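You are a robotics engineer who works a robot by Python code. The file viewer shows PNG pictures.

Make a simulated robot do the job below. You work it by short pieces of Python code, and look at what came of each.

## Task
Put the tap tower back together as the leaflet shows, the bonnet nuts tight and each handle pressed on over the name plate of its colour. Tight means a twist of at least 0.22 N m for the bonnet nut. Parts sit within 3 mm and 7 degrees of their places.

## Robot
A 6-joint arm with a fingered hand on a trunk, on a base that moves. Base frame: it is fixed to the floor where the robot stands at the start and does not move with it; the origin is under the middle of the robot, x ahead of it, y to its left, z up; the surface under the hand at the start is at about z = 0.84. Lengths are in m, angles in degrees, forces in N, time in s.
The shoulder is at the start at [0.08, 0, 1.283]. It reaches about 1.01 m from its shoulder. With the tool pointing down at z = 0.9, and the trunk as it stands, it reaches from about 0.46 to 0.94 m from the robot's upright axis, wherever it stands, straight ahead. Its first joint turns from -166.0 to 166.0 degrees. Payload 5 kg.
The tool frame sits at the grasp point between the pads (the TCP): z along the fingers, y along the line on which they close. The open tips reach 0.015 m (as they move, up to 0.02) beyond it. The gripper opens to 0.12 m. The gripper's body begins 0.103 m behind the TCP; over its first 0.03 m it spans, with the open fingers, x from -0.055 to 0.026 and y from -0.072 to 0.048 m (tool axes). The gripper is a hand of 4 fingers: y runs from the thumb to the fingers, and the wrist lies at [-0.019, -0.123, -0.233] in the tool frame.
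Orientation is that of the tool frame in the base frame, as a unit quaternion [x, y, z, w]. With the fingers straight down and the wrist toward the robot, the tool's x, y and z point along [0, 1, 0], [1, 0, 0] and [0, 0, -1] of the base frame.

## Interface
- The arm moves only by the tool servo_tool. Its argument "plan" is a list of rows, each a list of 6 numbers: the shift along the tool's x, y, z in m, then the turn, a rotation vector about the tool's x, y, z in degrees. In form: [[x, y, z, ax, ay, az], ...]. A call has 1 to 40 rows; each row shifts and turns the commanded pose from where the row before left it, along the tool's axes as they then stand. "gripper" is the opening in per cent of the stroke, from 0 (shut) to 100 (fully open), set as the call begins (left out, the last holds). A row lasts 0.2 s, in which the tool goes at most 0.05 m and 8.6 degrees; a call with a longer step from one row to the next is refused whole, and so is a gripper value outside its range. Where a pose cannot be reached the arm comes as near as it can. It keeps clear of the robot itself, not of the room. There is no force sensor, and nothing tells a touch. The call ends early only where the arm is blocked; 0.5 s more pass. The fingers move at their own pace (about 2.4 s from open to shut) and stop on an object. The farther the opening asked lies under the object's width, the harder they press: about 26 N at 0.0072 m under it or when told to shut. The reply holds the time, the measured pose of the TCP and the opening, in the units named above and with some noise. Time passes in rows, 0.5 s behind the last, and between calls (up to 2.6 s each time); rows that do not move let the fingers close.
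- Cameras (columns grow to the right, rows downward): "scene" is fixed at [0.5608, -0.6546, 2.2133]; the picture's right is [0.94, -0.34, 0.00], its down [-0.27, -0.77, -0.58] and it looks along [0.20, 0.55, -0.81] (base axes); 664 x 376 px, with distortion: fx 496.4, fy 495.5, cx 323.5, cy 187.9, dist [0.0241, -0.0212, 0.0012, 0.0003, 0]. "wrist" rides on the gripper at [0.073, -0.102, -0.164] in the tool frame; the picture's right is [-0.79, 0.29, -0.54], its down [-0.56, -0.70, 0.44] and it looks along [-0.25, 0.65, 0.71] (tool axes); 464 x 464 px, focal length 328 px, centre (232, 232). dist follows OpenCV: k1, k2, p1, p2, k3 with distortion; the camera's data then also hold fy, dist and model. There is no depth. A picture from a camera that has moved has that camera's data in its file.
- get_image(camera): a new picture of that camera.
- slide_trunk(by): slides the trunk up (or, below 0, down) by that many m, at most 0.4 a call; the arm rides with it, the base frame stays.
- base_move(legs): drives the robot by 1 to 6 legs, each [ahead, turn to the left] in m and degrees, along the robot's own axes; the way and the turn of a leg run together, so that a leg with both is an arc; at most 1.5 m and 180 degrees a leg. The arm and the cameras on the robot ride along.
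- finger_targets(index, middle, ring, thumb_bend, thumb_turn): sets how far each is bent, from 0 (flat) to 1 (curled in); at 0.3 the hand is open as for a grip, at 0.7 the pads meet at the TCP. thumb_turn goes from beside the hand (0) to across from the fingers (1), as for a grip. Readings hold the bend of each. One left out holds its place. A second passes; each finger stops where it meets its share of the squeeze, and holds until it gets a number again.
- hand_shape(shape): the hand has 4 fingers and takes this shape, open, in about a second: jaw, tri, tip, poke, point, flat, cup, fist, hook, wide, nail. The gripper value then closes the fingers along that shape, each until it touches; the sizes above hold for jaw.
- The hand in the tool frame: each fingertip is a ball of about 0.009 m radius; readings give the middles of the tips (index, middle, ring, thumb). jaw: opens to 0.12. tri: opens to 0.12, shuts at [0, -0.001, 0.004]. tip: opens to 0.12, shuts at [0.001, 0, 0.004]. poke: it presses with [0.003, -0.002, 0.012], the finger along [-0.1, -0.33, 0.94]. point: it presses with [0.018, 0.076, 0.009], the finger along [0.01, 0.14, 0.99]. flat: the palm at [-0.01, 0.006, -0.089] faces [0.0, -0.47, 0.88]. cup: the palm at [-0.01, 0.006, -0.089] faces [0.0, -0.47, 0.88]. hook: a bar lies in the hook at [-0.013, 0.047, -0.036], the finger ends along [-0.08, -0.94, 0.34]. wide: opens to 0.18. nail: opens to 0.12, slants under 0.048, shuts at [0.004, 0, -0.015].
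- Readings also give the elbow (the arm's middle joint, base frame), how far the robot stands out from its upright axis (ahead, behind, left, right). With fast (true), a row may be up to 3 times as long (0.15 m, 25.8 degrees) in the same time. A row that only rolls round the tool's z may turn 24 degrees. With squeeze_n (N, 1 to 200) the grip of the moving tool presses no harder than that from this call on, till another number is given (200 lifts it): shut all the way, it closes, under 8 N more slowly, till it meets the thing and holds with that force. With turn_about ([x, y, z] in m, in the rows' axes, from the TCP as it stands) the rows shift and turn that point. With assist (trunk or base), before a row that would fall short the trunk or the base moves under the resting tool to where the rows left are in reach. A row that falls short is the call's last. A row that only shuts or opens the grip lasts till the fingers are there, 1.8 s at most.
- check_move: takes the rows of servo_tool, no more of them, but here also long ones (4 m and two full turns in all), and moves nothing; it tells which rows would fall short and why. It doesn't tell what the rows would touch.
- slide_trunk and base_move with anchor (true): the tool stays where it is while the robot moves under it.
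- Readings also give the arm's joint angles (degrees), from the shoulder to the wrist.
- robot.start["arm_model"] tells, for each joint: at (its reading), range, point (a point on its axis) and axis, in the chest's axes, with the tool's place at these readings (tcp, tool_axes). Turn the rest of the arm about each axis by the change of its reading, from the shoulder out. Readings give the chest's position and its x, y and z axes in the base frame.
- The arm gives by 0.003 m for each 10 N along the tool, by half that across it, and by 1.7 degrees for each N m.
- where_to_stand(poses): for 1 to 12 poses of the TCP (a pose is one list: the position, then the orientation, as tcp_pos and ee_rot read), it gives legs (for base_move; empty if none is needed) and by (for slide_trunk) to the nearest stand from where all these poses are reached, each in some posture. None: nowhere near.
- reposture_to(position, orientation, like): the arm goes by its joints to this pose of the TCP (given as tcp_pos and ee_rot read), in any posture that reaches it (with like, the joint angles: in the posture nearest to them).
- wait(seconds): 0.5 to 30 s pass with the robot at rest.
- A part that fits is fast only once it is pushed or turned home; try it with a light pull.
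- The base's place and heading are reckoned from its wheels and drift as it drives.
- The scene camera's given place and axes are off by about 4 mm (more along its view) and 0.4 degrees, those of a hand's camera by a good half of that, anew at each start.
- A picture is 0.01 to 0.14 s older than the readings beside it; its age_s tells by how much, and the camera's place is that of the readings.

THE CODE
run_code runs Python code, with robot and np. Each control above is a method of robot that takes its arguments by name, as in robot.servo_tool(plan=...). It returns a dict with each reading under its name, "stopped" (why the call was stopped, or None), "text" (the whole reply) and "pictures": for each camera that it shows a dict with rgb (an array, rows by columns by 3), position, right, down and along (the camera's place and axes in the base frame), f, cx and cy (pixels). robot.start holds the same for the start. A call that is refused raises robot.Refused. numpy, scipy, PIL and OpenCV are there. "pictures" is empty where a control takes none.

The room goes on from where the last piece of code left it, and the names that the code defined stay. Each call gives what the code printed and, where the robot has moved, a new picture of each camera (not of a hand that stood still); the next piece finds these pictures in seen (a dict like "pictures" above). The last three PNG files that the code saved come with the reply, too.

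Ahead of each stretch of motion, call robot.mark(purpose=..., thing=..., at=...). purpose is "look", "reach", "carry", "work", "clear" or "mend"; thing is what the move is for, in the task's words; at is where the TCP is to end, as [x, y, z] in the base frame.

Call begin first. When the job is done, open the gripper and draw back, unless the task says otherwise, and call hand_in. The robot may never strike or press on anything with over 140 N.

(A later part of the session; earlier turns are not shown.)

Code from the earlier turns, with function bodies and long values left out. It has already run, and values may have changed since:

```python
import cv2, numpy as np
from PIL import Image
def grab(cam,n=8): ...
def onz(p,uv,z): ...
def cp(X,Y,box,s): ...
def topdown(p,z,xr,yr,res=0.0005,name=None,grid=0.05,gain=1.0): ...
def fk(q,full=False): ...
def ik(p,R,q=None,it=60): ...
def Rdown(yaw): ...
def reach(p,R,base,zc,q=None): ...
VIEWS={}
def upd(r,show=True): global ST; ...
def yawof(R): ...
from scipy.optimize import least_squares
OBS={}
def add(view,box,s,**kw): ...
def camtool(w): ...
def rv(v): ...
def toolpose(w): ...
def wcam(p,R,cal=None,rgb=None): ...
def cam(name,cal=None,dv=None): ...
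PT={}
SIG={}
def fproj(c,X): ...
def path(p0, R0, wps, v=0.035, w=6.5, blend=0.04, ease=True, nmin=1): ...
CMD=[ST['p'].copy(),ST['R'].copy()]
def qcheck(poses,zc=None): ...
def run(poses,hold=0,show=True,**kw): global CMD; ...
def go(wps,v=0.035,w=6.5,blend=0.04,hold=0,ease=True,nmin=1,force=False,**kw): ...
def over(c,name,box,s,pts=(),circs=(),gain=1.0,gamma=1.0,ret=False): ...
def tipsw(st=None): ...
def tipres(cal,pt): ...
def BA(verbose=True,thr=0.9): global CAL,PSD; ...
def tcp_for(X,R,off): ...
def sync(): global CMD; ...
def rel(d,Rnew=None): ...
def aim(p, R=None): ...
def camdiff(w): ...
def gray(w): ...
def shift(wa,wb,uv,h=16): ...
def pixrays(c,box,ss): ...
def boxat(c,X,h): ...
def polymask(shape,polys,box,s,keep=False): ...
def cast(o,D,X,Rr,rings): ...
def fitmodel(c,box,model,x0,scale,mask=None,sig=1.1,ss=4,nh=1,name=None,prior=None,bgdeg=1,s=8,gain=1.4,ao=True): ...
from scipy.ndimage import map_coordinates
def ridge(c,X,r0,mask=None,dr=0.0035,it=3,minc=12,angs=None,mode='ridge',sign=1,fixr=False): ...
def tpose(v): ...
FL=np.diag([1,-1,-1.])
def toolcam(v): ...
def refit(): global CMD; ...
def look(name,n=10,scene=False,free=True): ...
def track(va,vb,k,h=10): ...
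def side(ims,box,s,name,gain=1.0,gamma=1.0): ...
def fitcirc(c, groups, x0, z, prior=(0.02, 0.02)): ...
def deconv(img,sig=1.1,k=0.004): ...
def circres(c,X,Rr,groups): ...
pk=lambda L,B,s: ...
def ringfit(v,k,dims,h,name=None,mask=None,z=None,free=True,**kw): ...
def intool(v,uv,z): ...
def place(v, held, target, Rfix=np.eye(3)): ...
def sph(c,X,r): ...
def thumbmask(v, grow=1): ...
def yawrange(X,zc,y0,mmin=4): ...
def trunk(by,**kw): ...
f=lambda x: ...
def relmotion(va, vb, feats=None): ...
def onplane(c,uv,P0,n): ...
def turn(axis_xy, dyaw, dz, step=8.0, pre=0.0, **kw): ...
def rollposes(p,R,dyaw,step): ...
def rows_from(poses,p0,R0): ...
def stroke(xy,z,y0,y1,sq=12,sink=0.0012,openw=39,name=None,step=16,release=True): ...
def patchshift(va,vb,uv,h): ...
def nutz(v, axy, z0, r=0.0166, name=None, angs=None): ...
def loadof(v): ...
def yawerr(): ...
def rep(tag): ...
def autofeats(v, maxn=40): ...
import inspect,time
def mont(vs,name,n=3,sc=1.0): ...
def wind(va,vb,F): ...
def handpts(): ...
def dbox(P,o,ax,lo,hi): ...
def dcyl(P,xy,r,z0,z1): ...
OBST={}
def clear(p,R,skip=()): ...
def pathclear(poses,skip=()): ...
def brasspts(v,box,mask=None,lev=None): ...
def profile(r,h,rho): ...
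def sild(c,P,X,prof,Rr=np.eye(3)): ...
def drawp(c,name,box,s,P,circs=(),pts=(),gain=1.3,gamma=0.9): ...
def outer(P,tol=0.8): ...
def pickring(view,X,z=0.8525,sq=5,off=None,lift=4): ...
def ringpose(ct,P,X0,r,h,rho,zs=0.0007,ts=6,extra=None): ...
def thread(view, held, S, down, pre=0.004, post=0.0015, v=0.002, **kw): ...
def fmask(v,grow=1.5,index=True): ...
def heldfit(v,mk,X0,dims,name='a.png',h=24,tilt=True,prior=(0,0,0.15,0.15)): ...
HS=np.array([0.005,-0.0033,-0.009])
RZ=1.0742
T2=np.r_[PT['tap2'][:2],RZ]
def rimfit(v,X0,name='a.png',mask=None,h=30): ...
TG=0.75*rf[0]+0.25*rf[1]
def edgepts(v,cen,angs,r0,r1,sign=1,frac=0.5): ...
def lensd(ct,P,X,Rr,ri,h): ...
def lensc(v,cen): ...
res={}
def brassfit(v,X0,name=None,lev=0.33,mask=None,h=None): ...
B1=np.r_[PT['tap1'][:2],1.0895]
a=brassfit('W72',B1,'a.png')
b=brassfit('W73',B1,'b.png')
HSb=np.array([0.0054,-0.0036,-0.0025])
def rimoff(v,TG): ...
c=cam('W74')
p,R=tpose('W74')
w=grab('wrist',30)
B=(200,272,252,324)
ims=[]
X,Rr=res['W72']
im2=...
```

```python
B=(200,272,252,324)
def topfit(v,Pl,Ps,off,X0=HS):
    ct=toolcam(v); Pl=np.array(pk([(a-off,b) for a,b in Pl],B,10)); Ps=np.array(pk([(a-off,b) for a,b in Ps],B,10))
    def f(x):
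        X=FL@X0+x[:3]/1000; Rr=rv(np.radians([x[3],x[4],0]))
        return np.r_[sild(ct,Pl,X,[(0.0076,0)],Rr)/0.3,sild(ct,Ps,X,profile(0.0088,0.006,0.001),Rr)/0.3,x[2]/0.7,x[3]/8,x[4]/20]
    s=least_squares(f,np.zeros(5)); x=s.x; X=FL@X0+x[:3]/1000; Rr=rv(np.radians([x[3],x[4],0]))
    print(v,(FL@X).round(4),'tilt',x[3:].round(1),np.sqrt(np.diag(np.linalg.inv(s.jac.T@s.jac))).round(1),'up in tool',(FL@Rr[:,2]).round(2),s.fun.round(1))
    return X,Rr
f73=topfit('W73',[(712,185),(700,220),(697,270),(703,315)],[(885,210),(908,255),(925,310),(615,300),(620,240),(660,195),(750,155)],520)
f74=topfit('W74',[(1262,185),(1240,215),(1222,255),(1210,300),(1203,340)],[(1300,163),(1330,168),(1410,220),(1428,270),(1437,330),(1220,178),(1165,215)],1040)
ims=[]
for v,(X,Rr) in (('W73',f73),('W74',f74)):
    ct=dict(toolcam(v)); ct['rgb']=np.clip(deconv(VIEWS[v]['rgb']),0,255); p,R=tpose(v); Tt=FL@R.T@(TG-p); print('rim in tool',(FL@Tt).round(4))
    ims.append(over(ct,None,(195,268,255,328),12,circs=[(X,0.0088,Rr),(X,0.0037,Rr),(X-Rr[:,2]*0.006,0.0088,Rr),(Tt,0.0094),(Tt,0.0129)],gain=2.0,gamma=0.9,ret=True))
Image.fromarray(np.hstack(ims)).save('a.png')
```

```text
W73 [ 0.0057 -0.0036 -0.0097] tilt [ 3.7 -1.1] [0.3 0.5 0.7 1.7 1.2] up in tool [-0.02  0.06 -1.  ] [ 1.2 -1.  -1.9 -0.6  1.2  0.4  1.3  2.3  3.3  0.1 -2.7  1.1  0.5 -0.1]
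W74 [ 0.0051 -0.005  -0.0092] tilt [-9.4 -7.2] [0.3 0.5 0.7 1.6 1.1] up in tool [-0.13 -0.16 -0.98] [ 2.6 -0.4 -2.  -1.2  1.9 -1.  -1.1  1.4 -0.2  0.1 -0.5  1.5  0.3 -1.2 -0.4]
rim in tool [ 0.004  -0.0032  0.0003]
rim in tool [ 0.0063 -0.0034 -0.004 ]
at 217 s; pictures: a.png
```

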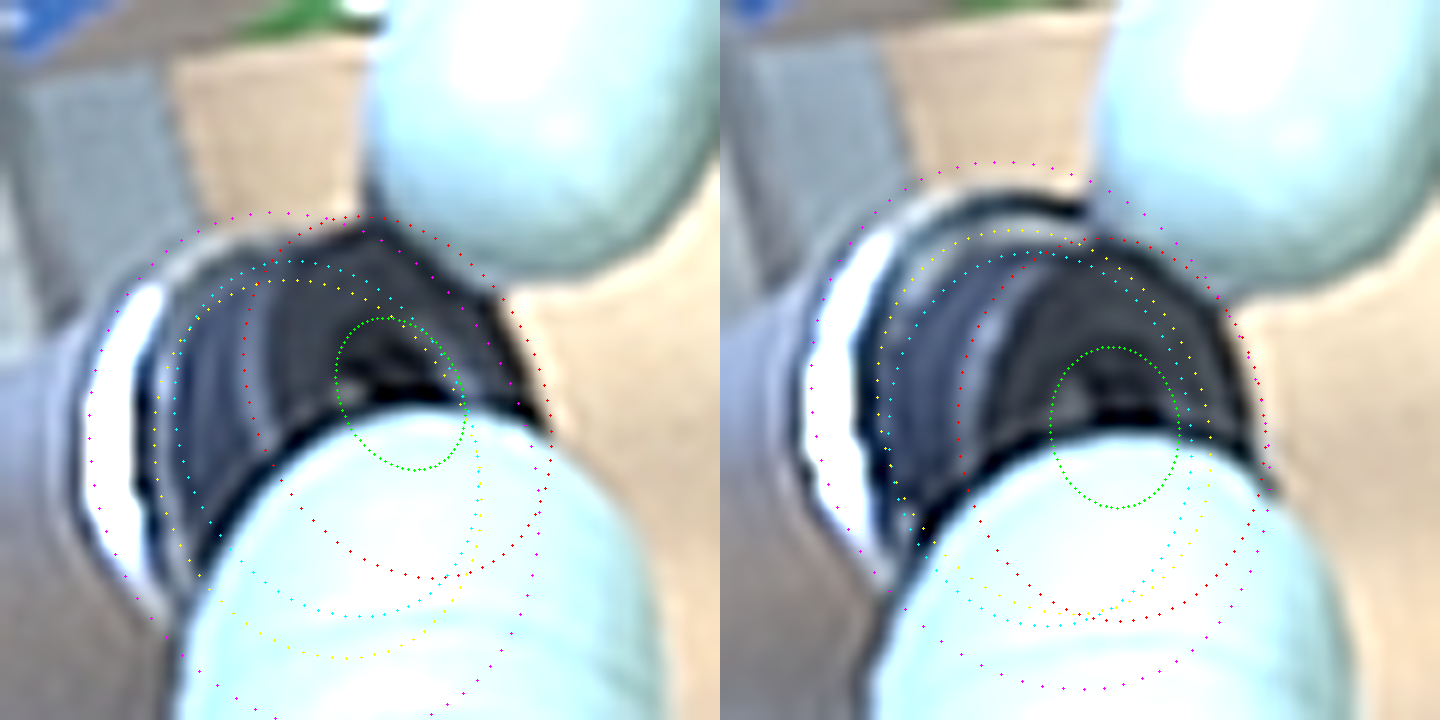

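```python
robot.mark(purpose='clear',thing='black seal',at=[float(CMD[0][0]),float(CMD[0][1]),1.15])
run([rel([0,0,0.0006])],hold=2,gripper=22)
look('75',n=12,free=False)
side([VIEWS[v]['rgb'] for v in ['W74','W75']],(190,255,265,335),9,'c.png',gain=1.6,gamma=0.7)
```

```text
t 218.5 stop None tcp [ 0.7753 -0.1136  1.0696] yaw -20.1 z [-0.0005 -0.0028 -1.    ] w 0.0279 q [68.9, 19.7, 0.0, 97.0, 5.9, -80.0, -9.0] zc 1.5547
  rows 3 meas-cmd mm [-0.9 -0.9  0. ] deg [-0.17  0.03 -0.11] tips [0.0041, 0.022, -0.0151] [0.0033, -0.0226, -0.0164]
  look 75 fused-cmd [-0.9 -0.8 -0.2] cam-tcp [-0.   0.2 -0.5]
at 219 s; pictures: scene, wrist, c.png
```

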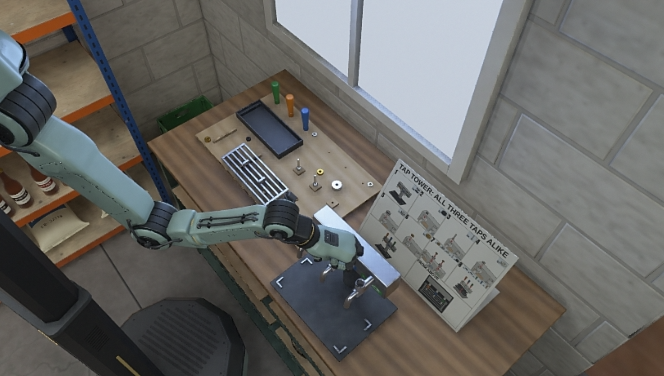

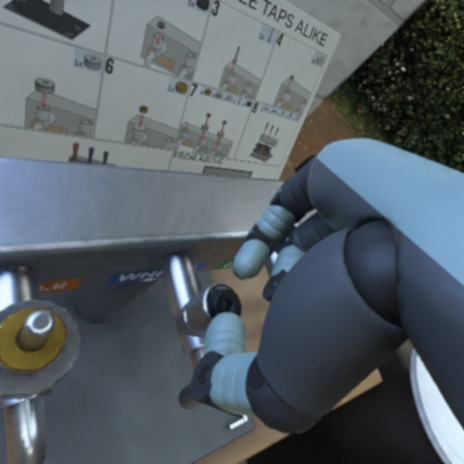

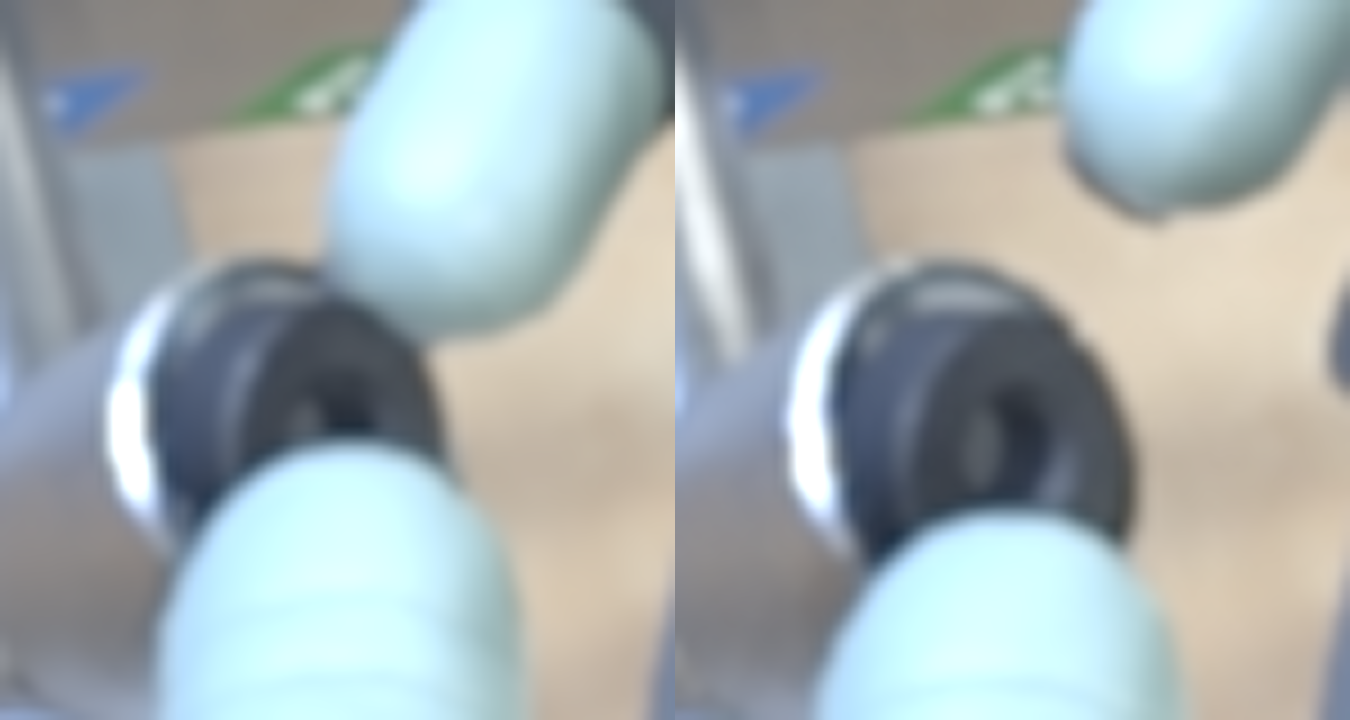

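```python
B=(195,275,251,331)
w=grab('wrist',24); VIEWS['W75']['rgb']=(w['rgb']*2+VIEWS['W75']['rgb'])/3
ct=dict(toolcam('W75')); ct['rgb']=np.clip(deconv(VIEWS['W75']['rgb'],k=0.01),0,255); p,R=tpose('W75'); Tt=FL@R.T@(TG-p); print(FL@Tt,rimoff('W75',TG),brassfit('W75',B1))
a=over(ct,None,B,14,gain=2.0,gamma=0.9,ret=True); b=over(ct,None,B,14,circs=[(Tt,0.0094),(Tt,0.0129)],gain=1.2,gamma=0.9,ret=True)
Image.fromarray(np.hstack([a,b])).save('a.png')
s=grab('scene',8); s['st']=ST; VIEWS['S75']=s; s=cam('S75'); over(s,'b.png',boxat(s,T2,22),18,pts=[T2],gain=1.3)
```

```text
[ 0.0065 -0.0035 -0.0049] [11.82, 11.98, 12.08, 12.28, 12.5] (array([ 0.7395, -0.0172,  1.0895]), np.float64(10.618877039124074), np.float64(0.47502779278232493))
at 219 s; pictures: a.png, b.png
```

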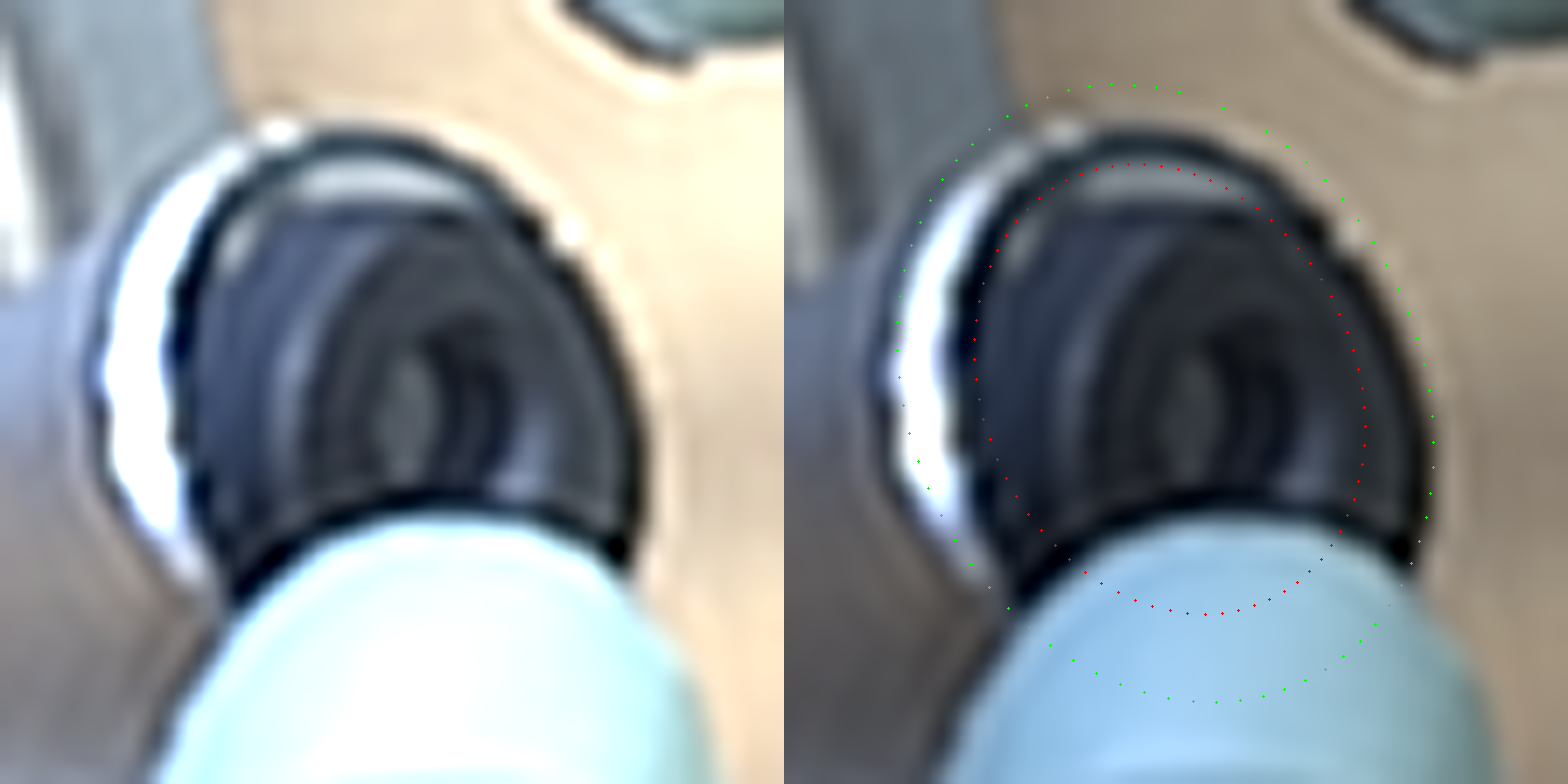

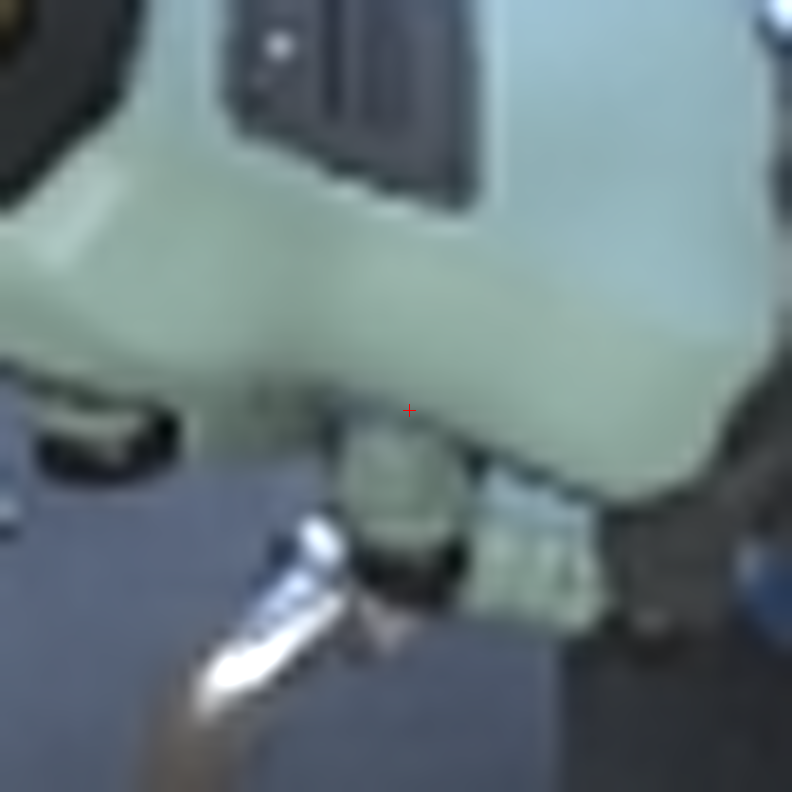

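```python
B=(195,275,251,331); ct=dict(toolcam('W75')); p,R=tpose('W75'); TG75=TG+[-0.0009,0.0003,0]; Tt=FL@R.T@(TG75-p)
Pl=np.array(pk([(400,240),(350,280),(320,340),(308,410),(315,480),(335,520)],B,14)); Ps=np.array(pk([(290,208),(350,205),(420,207),(480,220),(580,270),(620,340),(642,420),(645,490),(635,550)],B,14))
Ph=np.array(pk([(378,400),(380,450),(400,362),(438,420),(432,380),(432,465)],B,14))
def f(x):
    X=FL@HS+x[:3]/1000; Rr=rv(np.radians([x[3],x[4],0]))
    return np.r_[sild(ct,Pl,X,[(0.0076,0)],Rr)/0.4,sild(ct,Ps,X,profile(0.0088,0.006,0.001),Rr)/0.3,lensd(ct,Ph,X,Rr,0.0037,0.006)/0.5,x[2]/1.5,x[3]/20,x[4]/20]
s=least_squares(f,np.zeros(5)); x=s.x; X=FL@HS+x[:3]/1000; Rr=rv(np.radians([x[3],x[4],0]))
print('top',(FL@X).round(4),'up',(FL@Rr[:,2]).round(2),'rim',(FL@Tt).round(4),s.fun.round(1))
ct['rgb']=np.clip(deconv(VIEWS['W75']['rgb'],k=0.01),0,255)
over(ct,'a.png',B,16,circs=[(X,0.0088,Rr),(X,0.0037,Rr),(X-Rr[:,2]*0.006,0.0088,Rr),(Tt,0.0094),(Tt,0.0129)],gain=1.6,gamma=0.9)
print([ (v,VIEWS[v]['st']['fingertips'][0],VIEWS[v]['st']['fingertips'][3],VIEWS[v]['tp'][0].round(4)) for v in ('W15','W16','W17','W18')])
side([VIEWS[v]['rgb'] for v in ['W14','W15','W16','W17']],(170,255,265,355),4,'c.png',gain=1.6,gamma=0.7)
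```

```text
top [ 0.0076 -0.0101 -0.0163] up [-0.14 -0.14 -0.98] rim [ 0.0064 -0.0045 -0.0049] [-0.2 -0.1 -0.4 -0.5 -0.4 -1.3  6.3  1.8 -1.9 -3.7  0.2  0.3  1.3  2.6  4.1  1.3  1.2  0.3 -2.5 -0.9 -3.4  4.9 -0.4 -0.4]
[('W15', [0.0031, 0.0079, 0.0051], [0.0118, -0.0002, -0.0474], array([ 0.7393, -0.0194,  1.1088])), ('W16', [0.0035, 0.0049, 0.0051], [0.0095, -0.0023, -0.0412], array([ 0.7395, -0.0194,  1.1088])), ('W17', [0.0033, 0.004, 0.0044], [0.0073, -0.005, -0.0314], array([ 0.7322, -0.0159,  1.0878])), ('W18', [0.0031, 0.0017, 0.004], [0.0128, -0.0116, -0.015], array([ 0.7547, -0.0198,  1.165 ]))]
at 219 s; pictures: a.png, c.png
```

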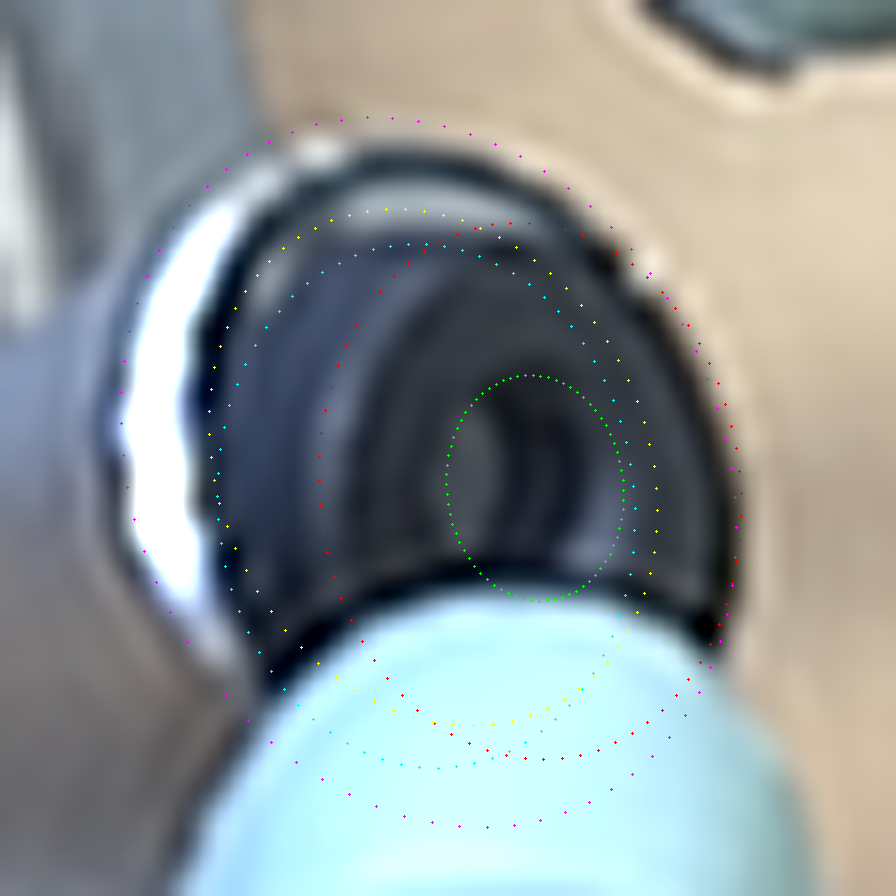

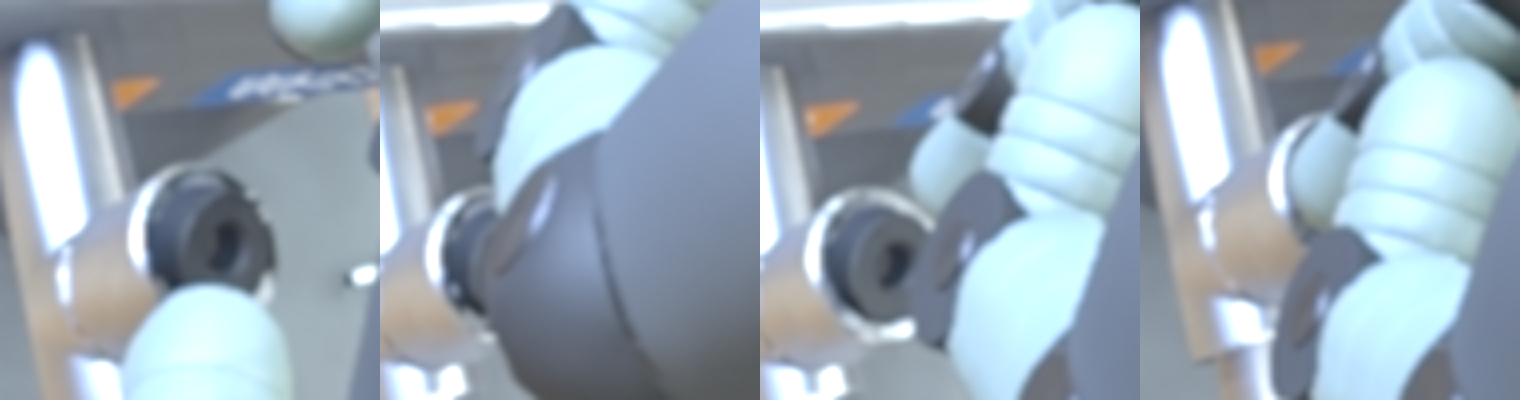

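```python
robot.mark(purpose='mend',thing='black seal',at=[float(CMD[0][0]),float(CMD[0][1]),1.067])
p,R=place('W75',np.array([0.004,-0.002,-0.005]),TG75); p=p+R@np.array([0.0008,0,0]); print((1000*(p-CMD[0])).round(1))
run([rel([0,0,0.005]),(p+[0,0,0.010],R)])
run([(p+[0,0,0.010],R)]*2+[(p+[0,0,z],R) for z in (0.0075,0.0055,0.0035,0.0015,-0.0005,-0.002,-0.0035)],gripper=1,squeeze_n=10)
look('76',n=10,free=False)
side([VIEWS[v]['rgb'] for v in ['W75','W76']],(190,255,265,335),9,'c.png',gain=1.6,gamma=0.7); print(rimoff('W76',TG),brassfit('W76',B1))
```

```text
[-1.2  3.9 -0.1]
t 219.3 stop None tcp [ 0.7748 -0.1095  1.0787] yaw -20.1 z [-0.0005 -0.0028 -1.    ] w 0.0268 q [68.5, 19.8, 0.0, 98.6, 5.7, -81.6, -8.5] zc 1.5547
  rows 2 meas-cmd mm [-0.2 -0.7 -0.7] deg [-0.17  0.03 -0.11] tips [0.0041, 0.022, -0.0151] [0.0036, -0.0225, -0.0172]
t 222.6 stop None tcp [ 0.775  -0.1095  1.0688] yaw -20.1 z [ 0.0039 -0.0021 -1.    ] w 0.0002 q [68.6, 19.3, 0.0, 97.3, 5.8, -79.7, -8.6] zc 1.5548
  rows 9 meas-cmd mm [ 0.  -0.7  2.9] deg [-0.13 -0.22 -0.11] tips [0.0062, 0.0053, -0.0163] [0.0034, -0.0094, -0.0166]
  look 76 fused-cmd [-0.1 -0.6  2.9] cam-tcp [-0.2  0.2 -0. ]
[11.89, 12.09, 12.38, 12.37, 12.69] (array([ 0.7393, -0.017 ,  1.0895]), np.float64(10.638075260409313), np.float64(0.5436132176704219))
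at 223 s; pictures: scene, wrist, c.png
```

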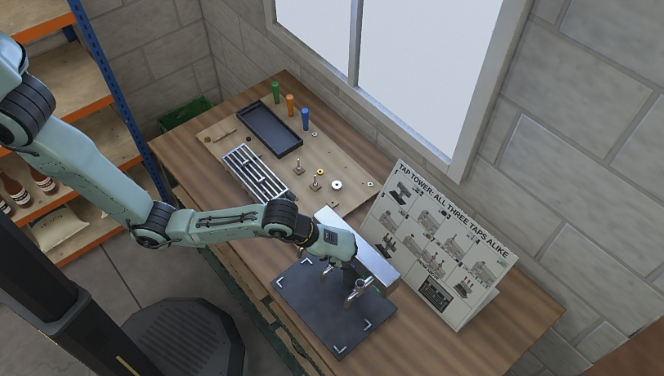

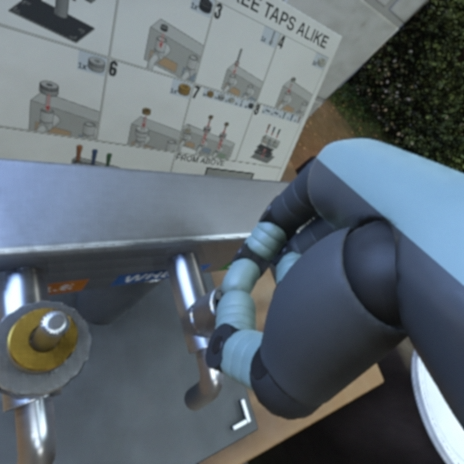

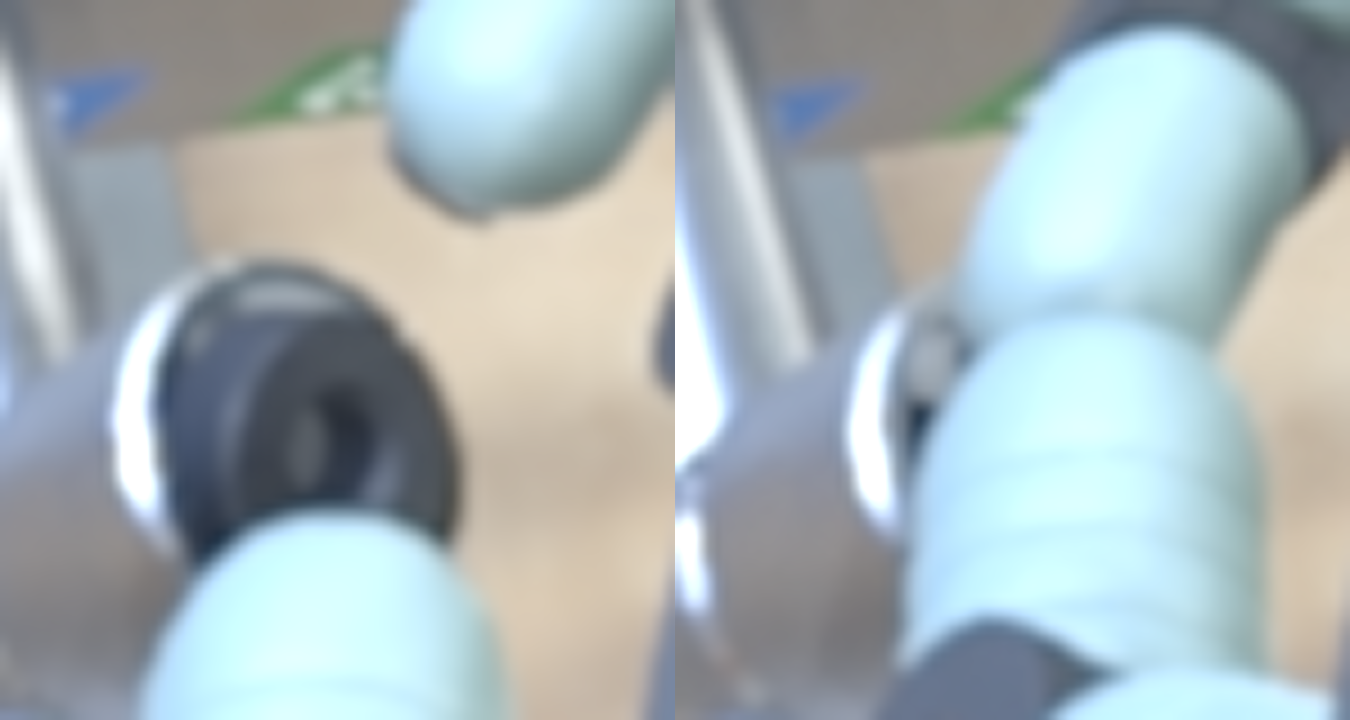

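```python
robot.mark(purpose='clear',thing='black seal',at=[float(CMD[0][0]),float(CMD[0][1]),1.15])
go([rel([0.004,0,0.085])],v=0.03,gripper=17,squeeze_n=200)
look('77',n=20,scene=True)
c=cam('W77'); TT=TG+[-0.0007,0.0003,0]
c=dict(c); c['rgb']=np.clip(deconv(c['rgb'],k=0.01),0,255)
a=over(c,None,boxat(c,TT,24),12,gain=2.5,gamma=0.8,ret=True); b=over(c,None,boxat(c,TT,24),12,circs=[(TT,0.0129),(TT-[0,0,0.017],0.0088),(TT-[0,0,0.017],0.0037)],gain=2.5,gamma=0.8,ret=True)
c=dict(cam('W18')); c['rgb']=np.clip(deconv(c['rgb'],k=0.01),0,255); d=over(c,None,boxat(c,PT['tap1'],24),12,gain=2.5,gamma=0.8,ret=True)
Image.fromarray(np.hstack([a,b,d])).save('a.png')
rf=rimfit('W77',T2,'b.png')
```

```text
t 224.0 stop None tcp [ 0.7782 -0.1091  1.1515] yaw -20.1 z [ 0.0023 -0.0033 -1.    ] w 0.0203 q [68.3, 24.8, 0.0, 104.0, 5.5, -92.0, -7.3] zc 1.5547
  rows 5 meas-cmd mm [-0.8 -0.3  0.6] deg [-0.2  -0.13 -0.11] tips [0.0041, 0.0202, -0.0136] [0.0029, -0.0195, -0.0163]
  look 77 fused-cmd [-0.4 -0.2  0.3] cam-tcp [ 0.  -0.3  0.2]
   [0.36 0.33 0.  ] 12.86 60 0.31
   [0.35 0.65 0.  ] 11.44 58 0.29
   [0.34 0.85 0.  ] 9.77 60 0.42
at 224 s; pictures: scene, wrist, a.png, b.png
```

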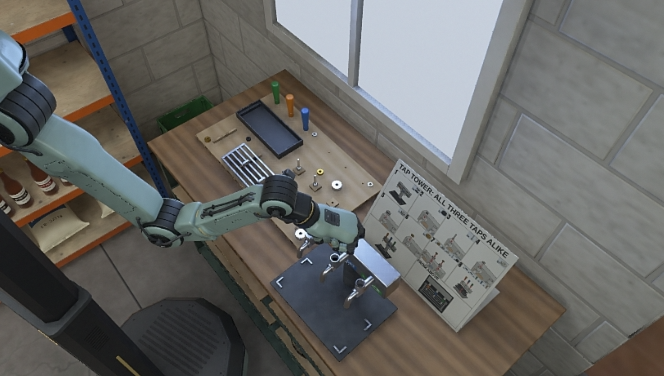

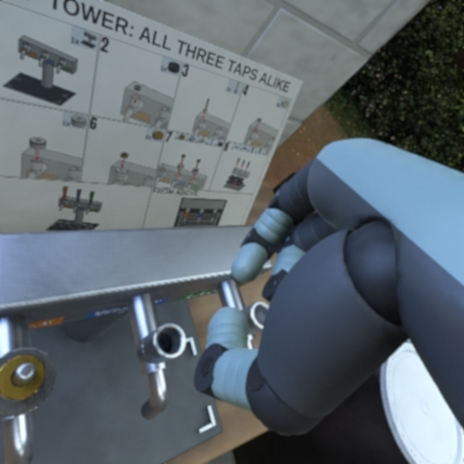

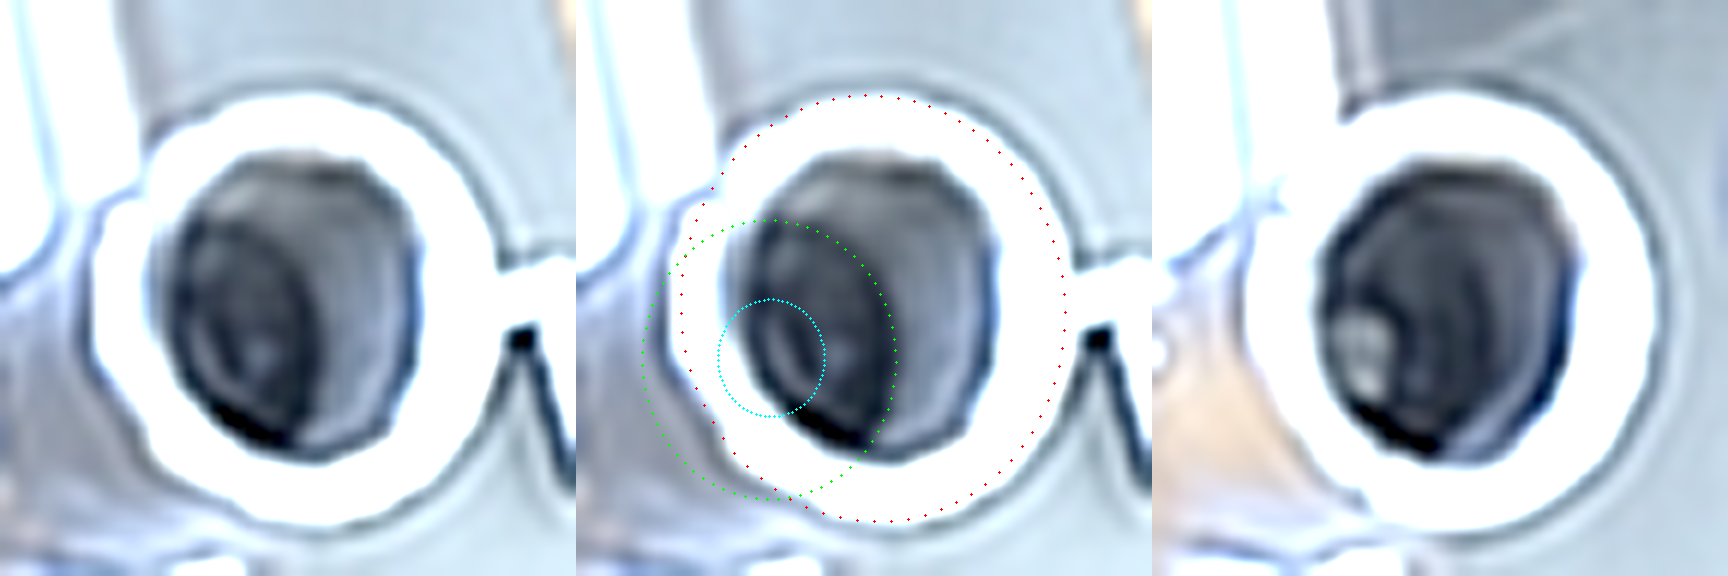

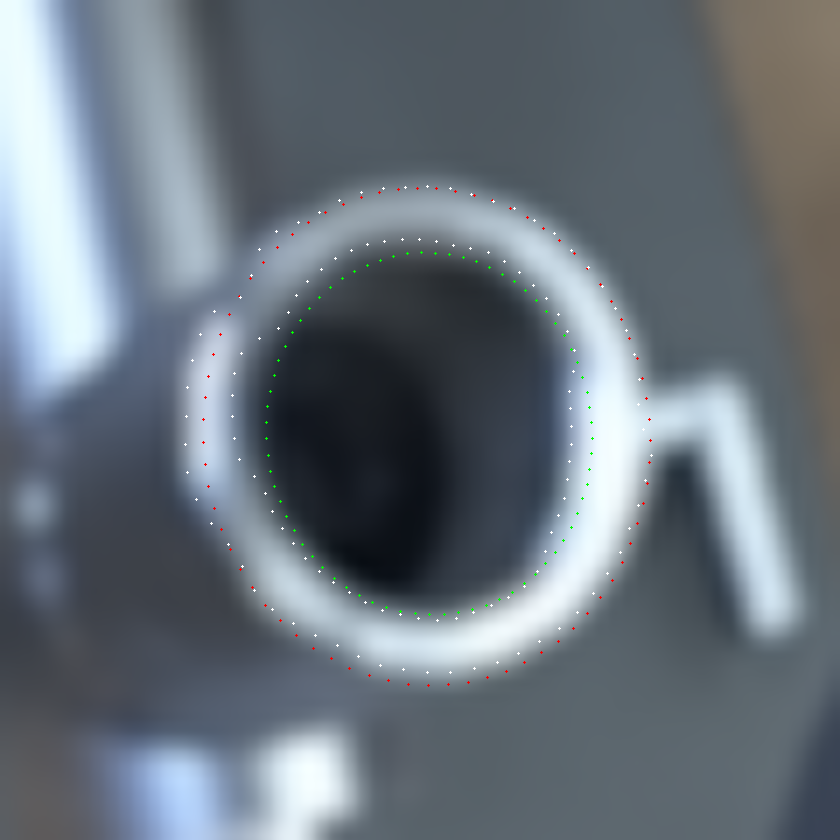

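```python
OBS[('W77','tap2')]=fproj(cam('W77'),rf[0]+[0,-0.0003,0])[0]; SIG[('W77','tap2')]=0.4
LEVOFF=np.array([0.004,-0.002,-0.009])
R=Rdown(2); ph=tcp_for(PT['lev2']+[0,0,0.022],R,LEVOFF)
wps=[(np.array([0.835,0.14,1.15]),Rdown(-5)),(ph+[0,-0.005,0.07],R),(ph,R)]
ps=path(*CMD,wps,0.04,6.5,0.08); print([float(clear(*a)[1]) for a in ps]); assert pathclear(ps,('lev2',))[1]>0.025
robot.mark(purpose='reach',thing='lever',at=[float(ph[0]),float(ph[1]),0.911])
go(wps,v=0.04,blend=0.08)
look('78',n=12)
c=cam('W78'); over(c,'a.png',(140,250,280,390),7,pts=[PT['lev2'],PT['lev2']-[0,0,0.0494]],circs=[(PT['lev2'],0.004)],gain=1.2)
```

```text
[0.061, 0.047, 0.036, 0.05, 0.078, 0.083, 0.089, 0.093, 0.103, 0.121, 0.117, 0.083, 0.047, 0.024, 0.015]
t 227.5 stop None tcp [0.8515 0.2703 0.9311] yaw 1.9 z [ 0.0042  0.0043 -1.    ] w 0.0203 q [29.1, 19.2, 0.0, 74.2, -5.6, -56.5, 9.5] zc 1.5547
  rows 15 meas-cmd mm [ 1.2 -0.8 -1.9] deg [ 0.25 -0.24 -0.06] tips [0.0041, 0.0202, -0.0136] [0.0029, -0.0195, -0.0163]
  look 78 fused-cmd [ 0.6 -0.4 -1.2] cam-tcp [ 0.4 -0.1 -1.2]
at 228 s; pictures: scene, wrist, a.png
```

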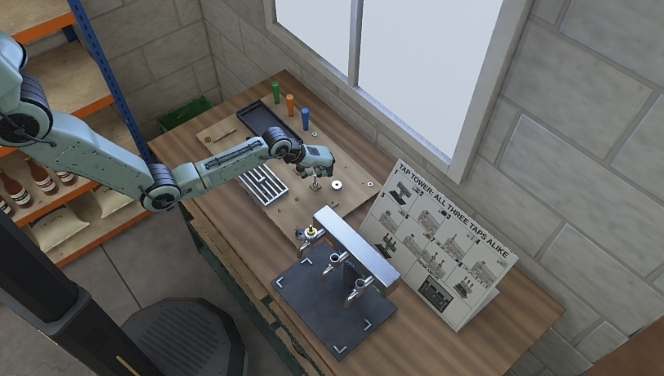

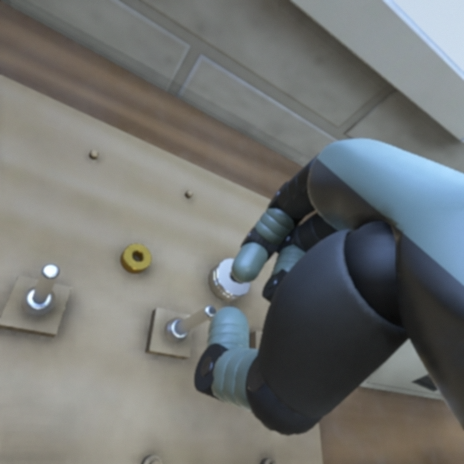

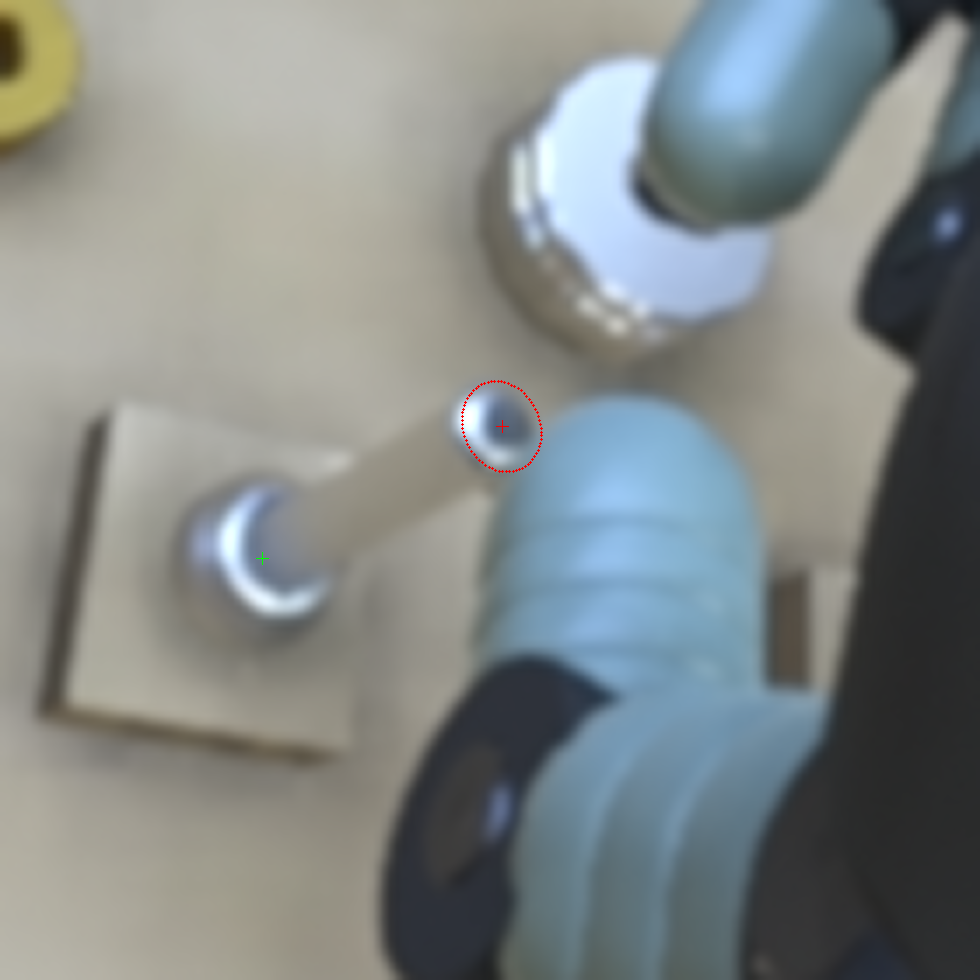

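```python
B=(140,250,280,390); add('W78',B,7,lev2=(502,427))
XL=onz(cam('W78'),OBS[('W78','lev2')],0.920)[0]; print(XL, VIEWS['W28']['cmd'][0],VIEWS['W29']['cmd'][0],VIEWS['W30']['cmd'][0])
p,R=place('W78',LEVOFF,XL)
go([(p+[0,0,0.008],R),(p,R)],v=0.008,blend=0.003)
run([],hold=1,gripper=0,squeeze_n=5)
t=np.array(ST['fingertips']); gap=1000*np.linalg.norm(t[0]-t[3]); print('tips apart',gap)
if 17<gap<25:
    go([rel([0,0,0.030])],v=0.006,ease=False)
look('79',n=12)
ct=toolcam('W79'); over(ct,'a.png',(150,250,290,390),7,pts=[FL@LEVOFF,FL@(LEVOFF+[0,0,0.0494])],circs=[sph(ct,FL@(LEVOFF+[0,0,0.0494]),0.0085)],gain=1.2)
side([VIEWS[v]['rgb'] for v in ['W30','W79']],(150,250,290,390),5,'c.png',gain=1.3)
```

```text
[0.8481 0.275  0.92  ] [0.8784 0.1888 0.9127] [0.8784 0.1888 0.9197] [0.8784 0.1889 0.9696]
t 228.8 stop None tcp [0.8503 0.2721 0.9126] yaw 1.9 z [ 0.0056  0.0029 -1.    ] w 0.0203 q [28.9, 19.2, 0.0, 70.9, -6.0, -53.2, 10.2] zc 1.5547
  rows 5 meas-cmd mm [0.6 0.6 0.4] deg [ 0.17 -0.31 -0.05] tips [0.0041, 0.0202, -0.0136] [0.0029, -0.0195, -0.0163]
t 230.3 stop None tcp [0.8504 0.272  0.9129] yaw 1.9 z [ 0.0056  0.0029 -1.    ] w 0.0005 q [28.9, 19.2, 0.0, 71.0, -6.0, -53.3, 10.2] zc 1.5547
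  rows 1 meas-cmd mm [0.7 0.5 0.7] deg [ 0.17 -0.31 -0.05] tips [0.0051, 0.008, -0.014] [0.0027, -0.0133, -0.0158]
tips apart 21.510230124292022
t 232.0 stop None tcp [0.8509 0.2714 0.9428] yaw 1.9 z [ 0.0056  0.0029 -1.    ] w 0.0001 q [29.0, 18.9, 0.0, 76.4, -5.6, -58.3, 9.5] zc 1.5547
  rows 6 meas-cmd mm [ 1.2 -0.1  0.6] deg [ 0.17 -0.31 -0.05] tips [0.0059, 0.0068, -0.014] [0.0027, -0.0133, -0.0158]
  look 79 fused-cmd [ 0.5 -0.1 -0. ] cam-tcp [-0.2 -0.4 -1.2]
at 232 s; pictures: scene, wrist, a.png, c.png
```

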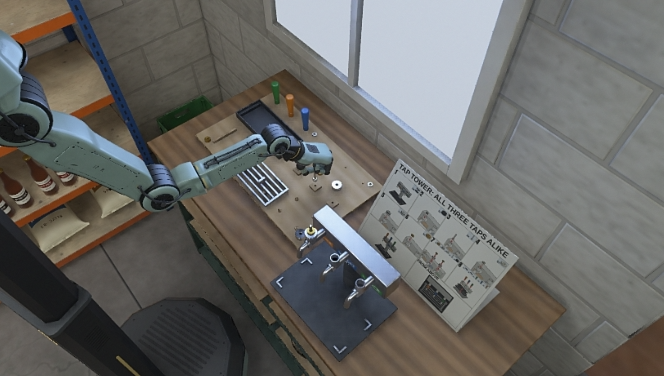

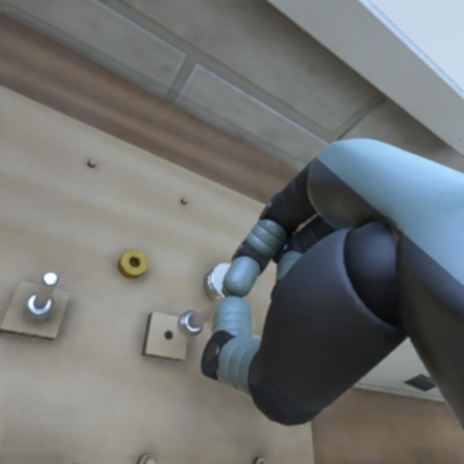

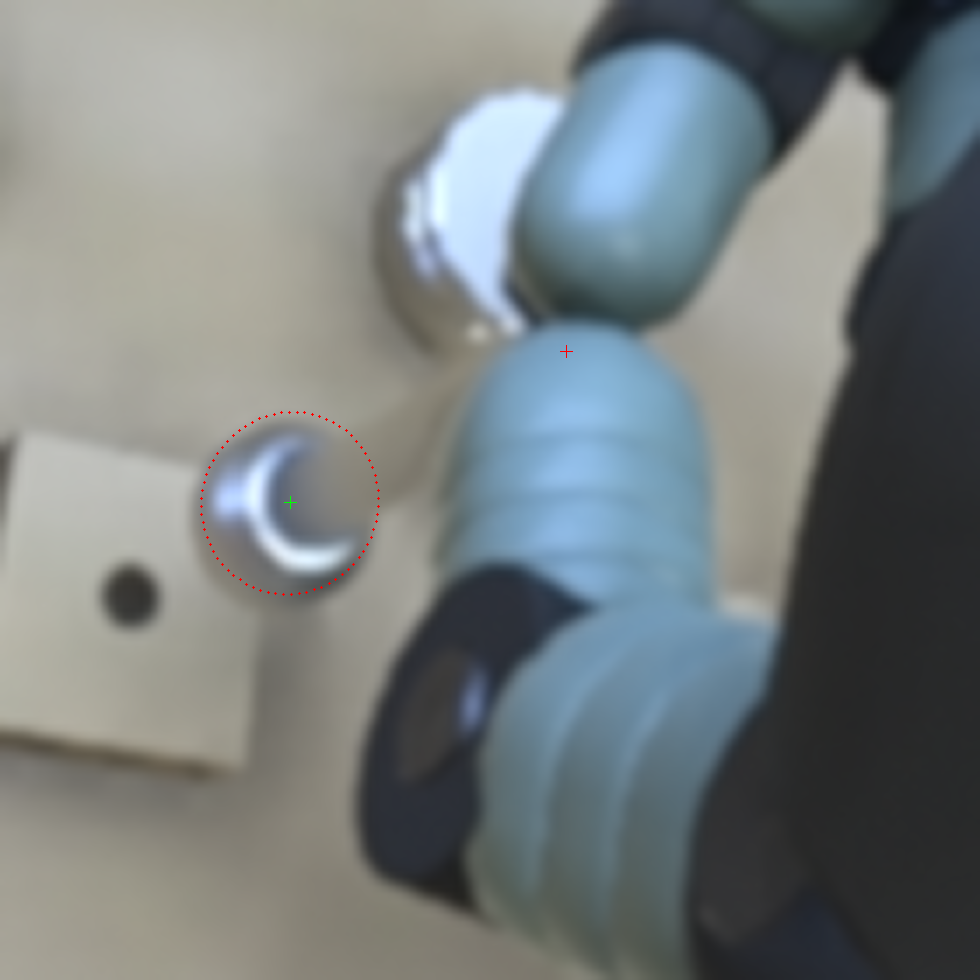

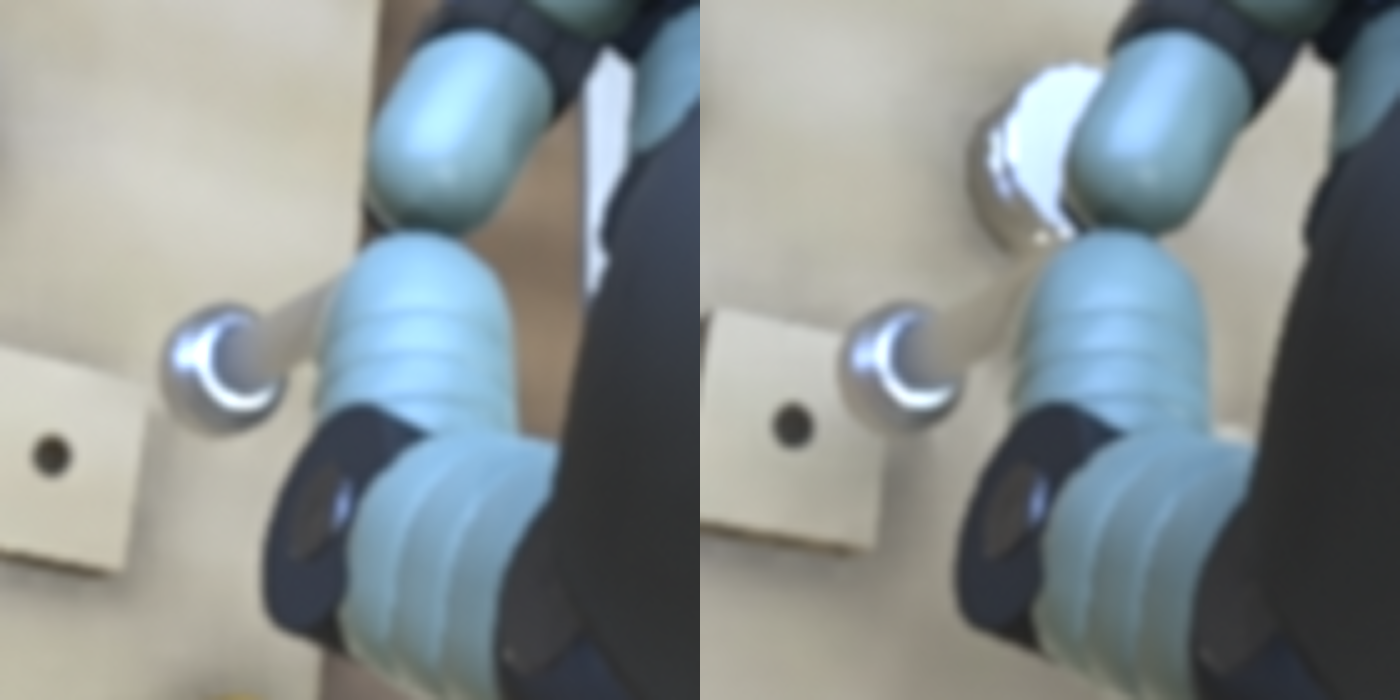

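```python
BALL=intool('W79',cp(286,507,(150,250,290,390),7),0.0412); print(BALL)
T2=np.r_[T2[:2]+[0.0003,0.0001],RZ]
R=Rdown(-20); ph=tcp_for(T2+[0,0,0.032],R,BALL)
wps=[(CMD[0]+[0,0,0.06],CMD[1]),(np.array([0.835,0.19,1.185]),Rdown(-3)),(ph+[0.012,0.03,0.03],R),(ph,R)]
ps=path(*CMD,wps,0.035,6.5,0.07); print([float(clear(*a)[1]) for a in ps]); 
lb=np.array([a[0]+a[1]@(BALL+[0,0,0.008]) for a in ps]); print({k:round(float(f(lb).min()),3) for k,f in OBST.items() if k in('head','stem1','tap1','tap2','lev3')})
robot.mark(purpose='carry',thing='lever',at=[float(ph[0]),float(ph[1]),1.106])
go(wps,v=0.035,blend=0.07)
look('80',n=16,scene=True)
c=cam('W80'); p,R=tpose('W80'); over(c,'a.png',(135,270,255,390),8,circs=[sph(c,p+R@BALL,0.0085),(T2,0.0129),(T2,0.0094)],gain=1.1)
s=cam('S80'); over(s,'b.png',boxat(s,T2,22),18,pts=[T2,p+R@BALL],gain=1.3)
```

```text
[ 0.0039 -0.0023  0.0412]
[0.03, 0.051, 0.083, 0.114, 0.146, 0.141, 0.139, 0.138, 0.134, 0.127, 0.118, 0.111, 0.092, 0.072, 0.062, 0.063, 0.07, 0.065, 0.056]
{'head': 0.058, 'tap1': 0.063, 'tap2': 0.016, 'lev3': 0.085, 'stem1': 0.056}
t 236.2 stop None tcp [ 0.7731 -0.1111  1.1479] yaw -20.1 z [-0.0007  0.0044 -1.    ] w 0.0 q [69.0, 24.3, 0.0, 104.3, 6.1, -92.2, -7.6] zc 1.5547
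  rows 19 meas-cmd mm [-1.3 -0.3  0.5] deg [ 0.25  0.04 -0.11] tips [0.0052, 0.0083, -0.0127] [0.0025, -0.0121, -0.0169]
  look 80 fused-cmd [-0.5 -0.2  0.3] cam-tcp [ 0.2 -0.2  0.1]
at 236 s; pictures: scene, wrist, a.png, b.png
```

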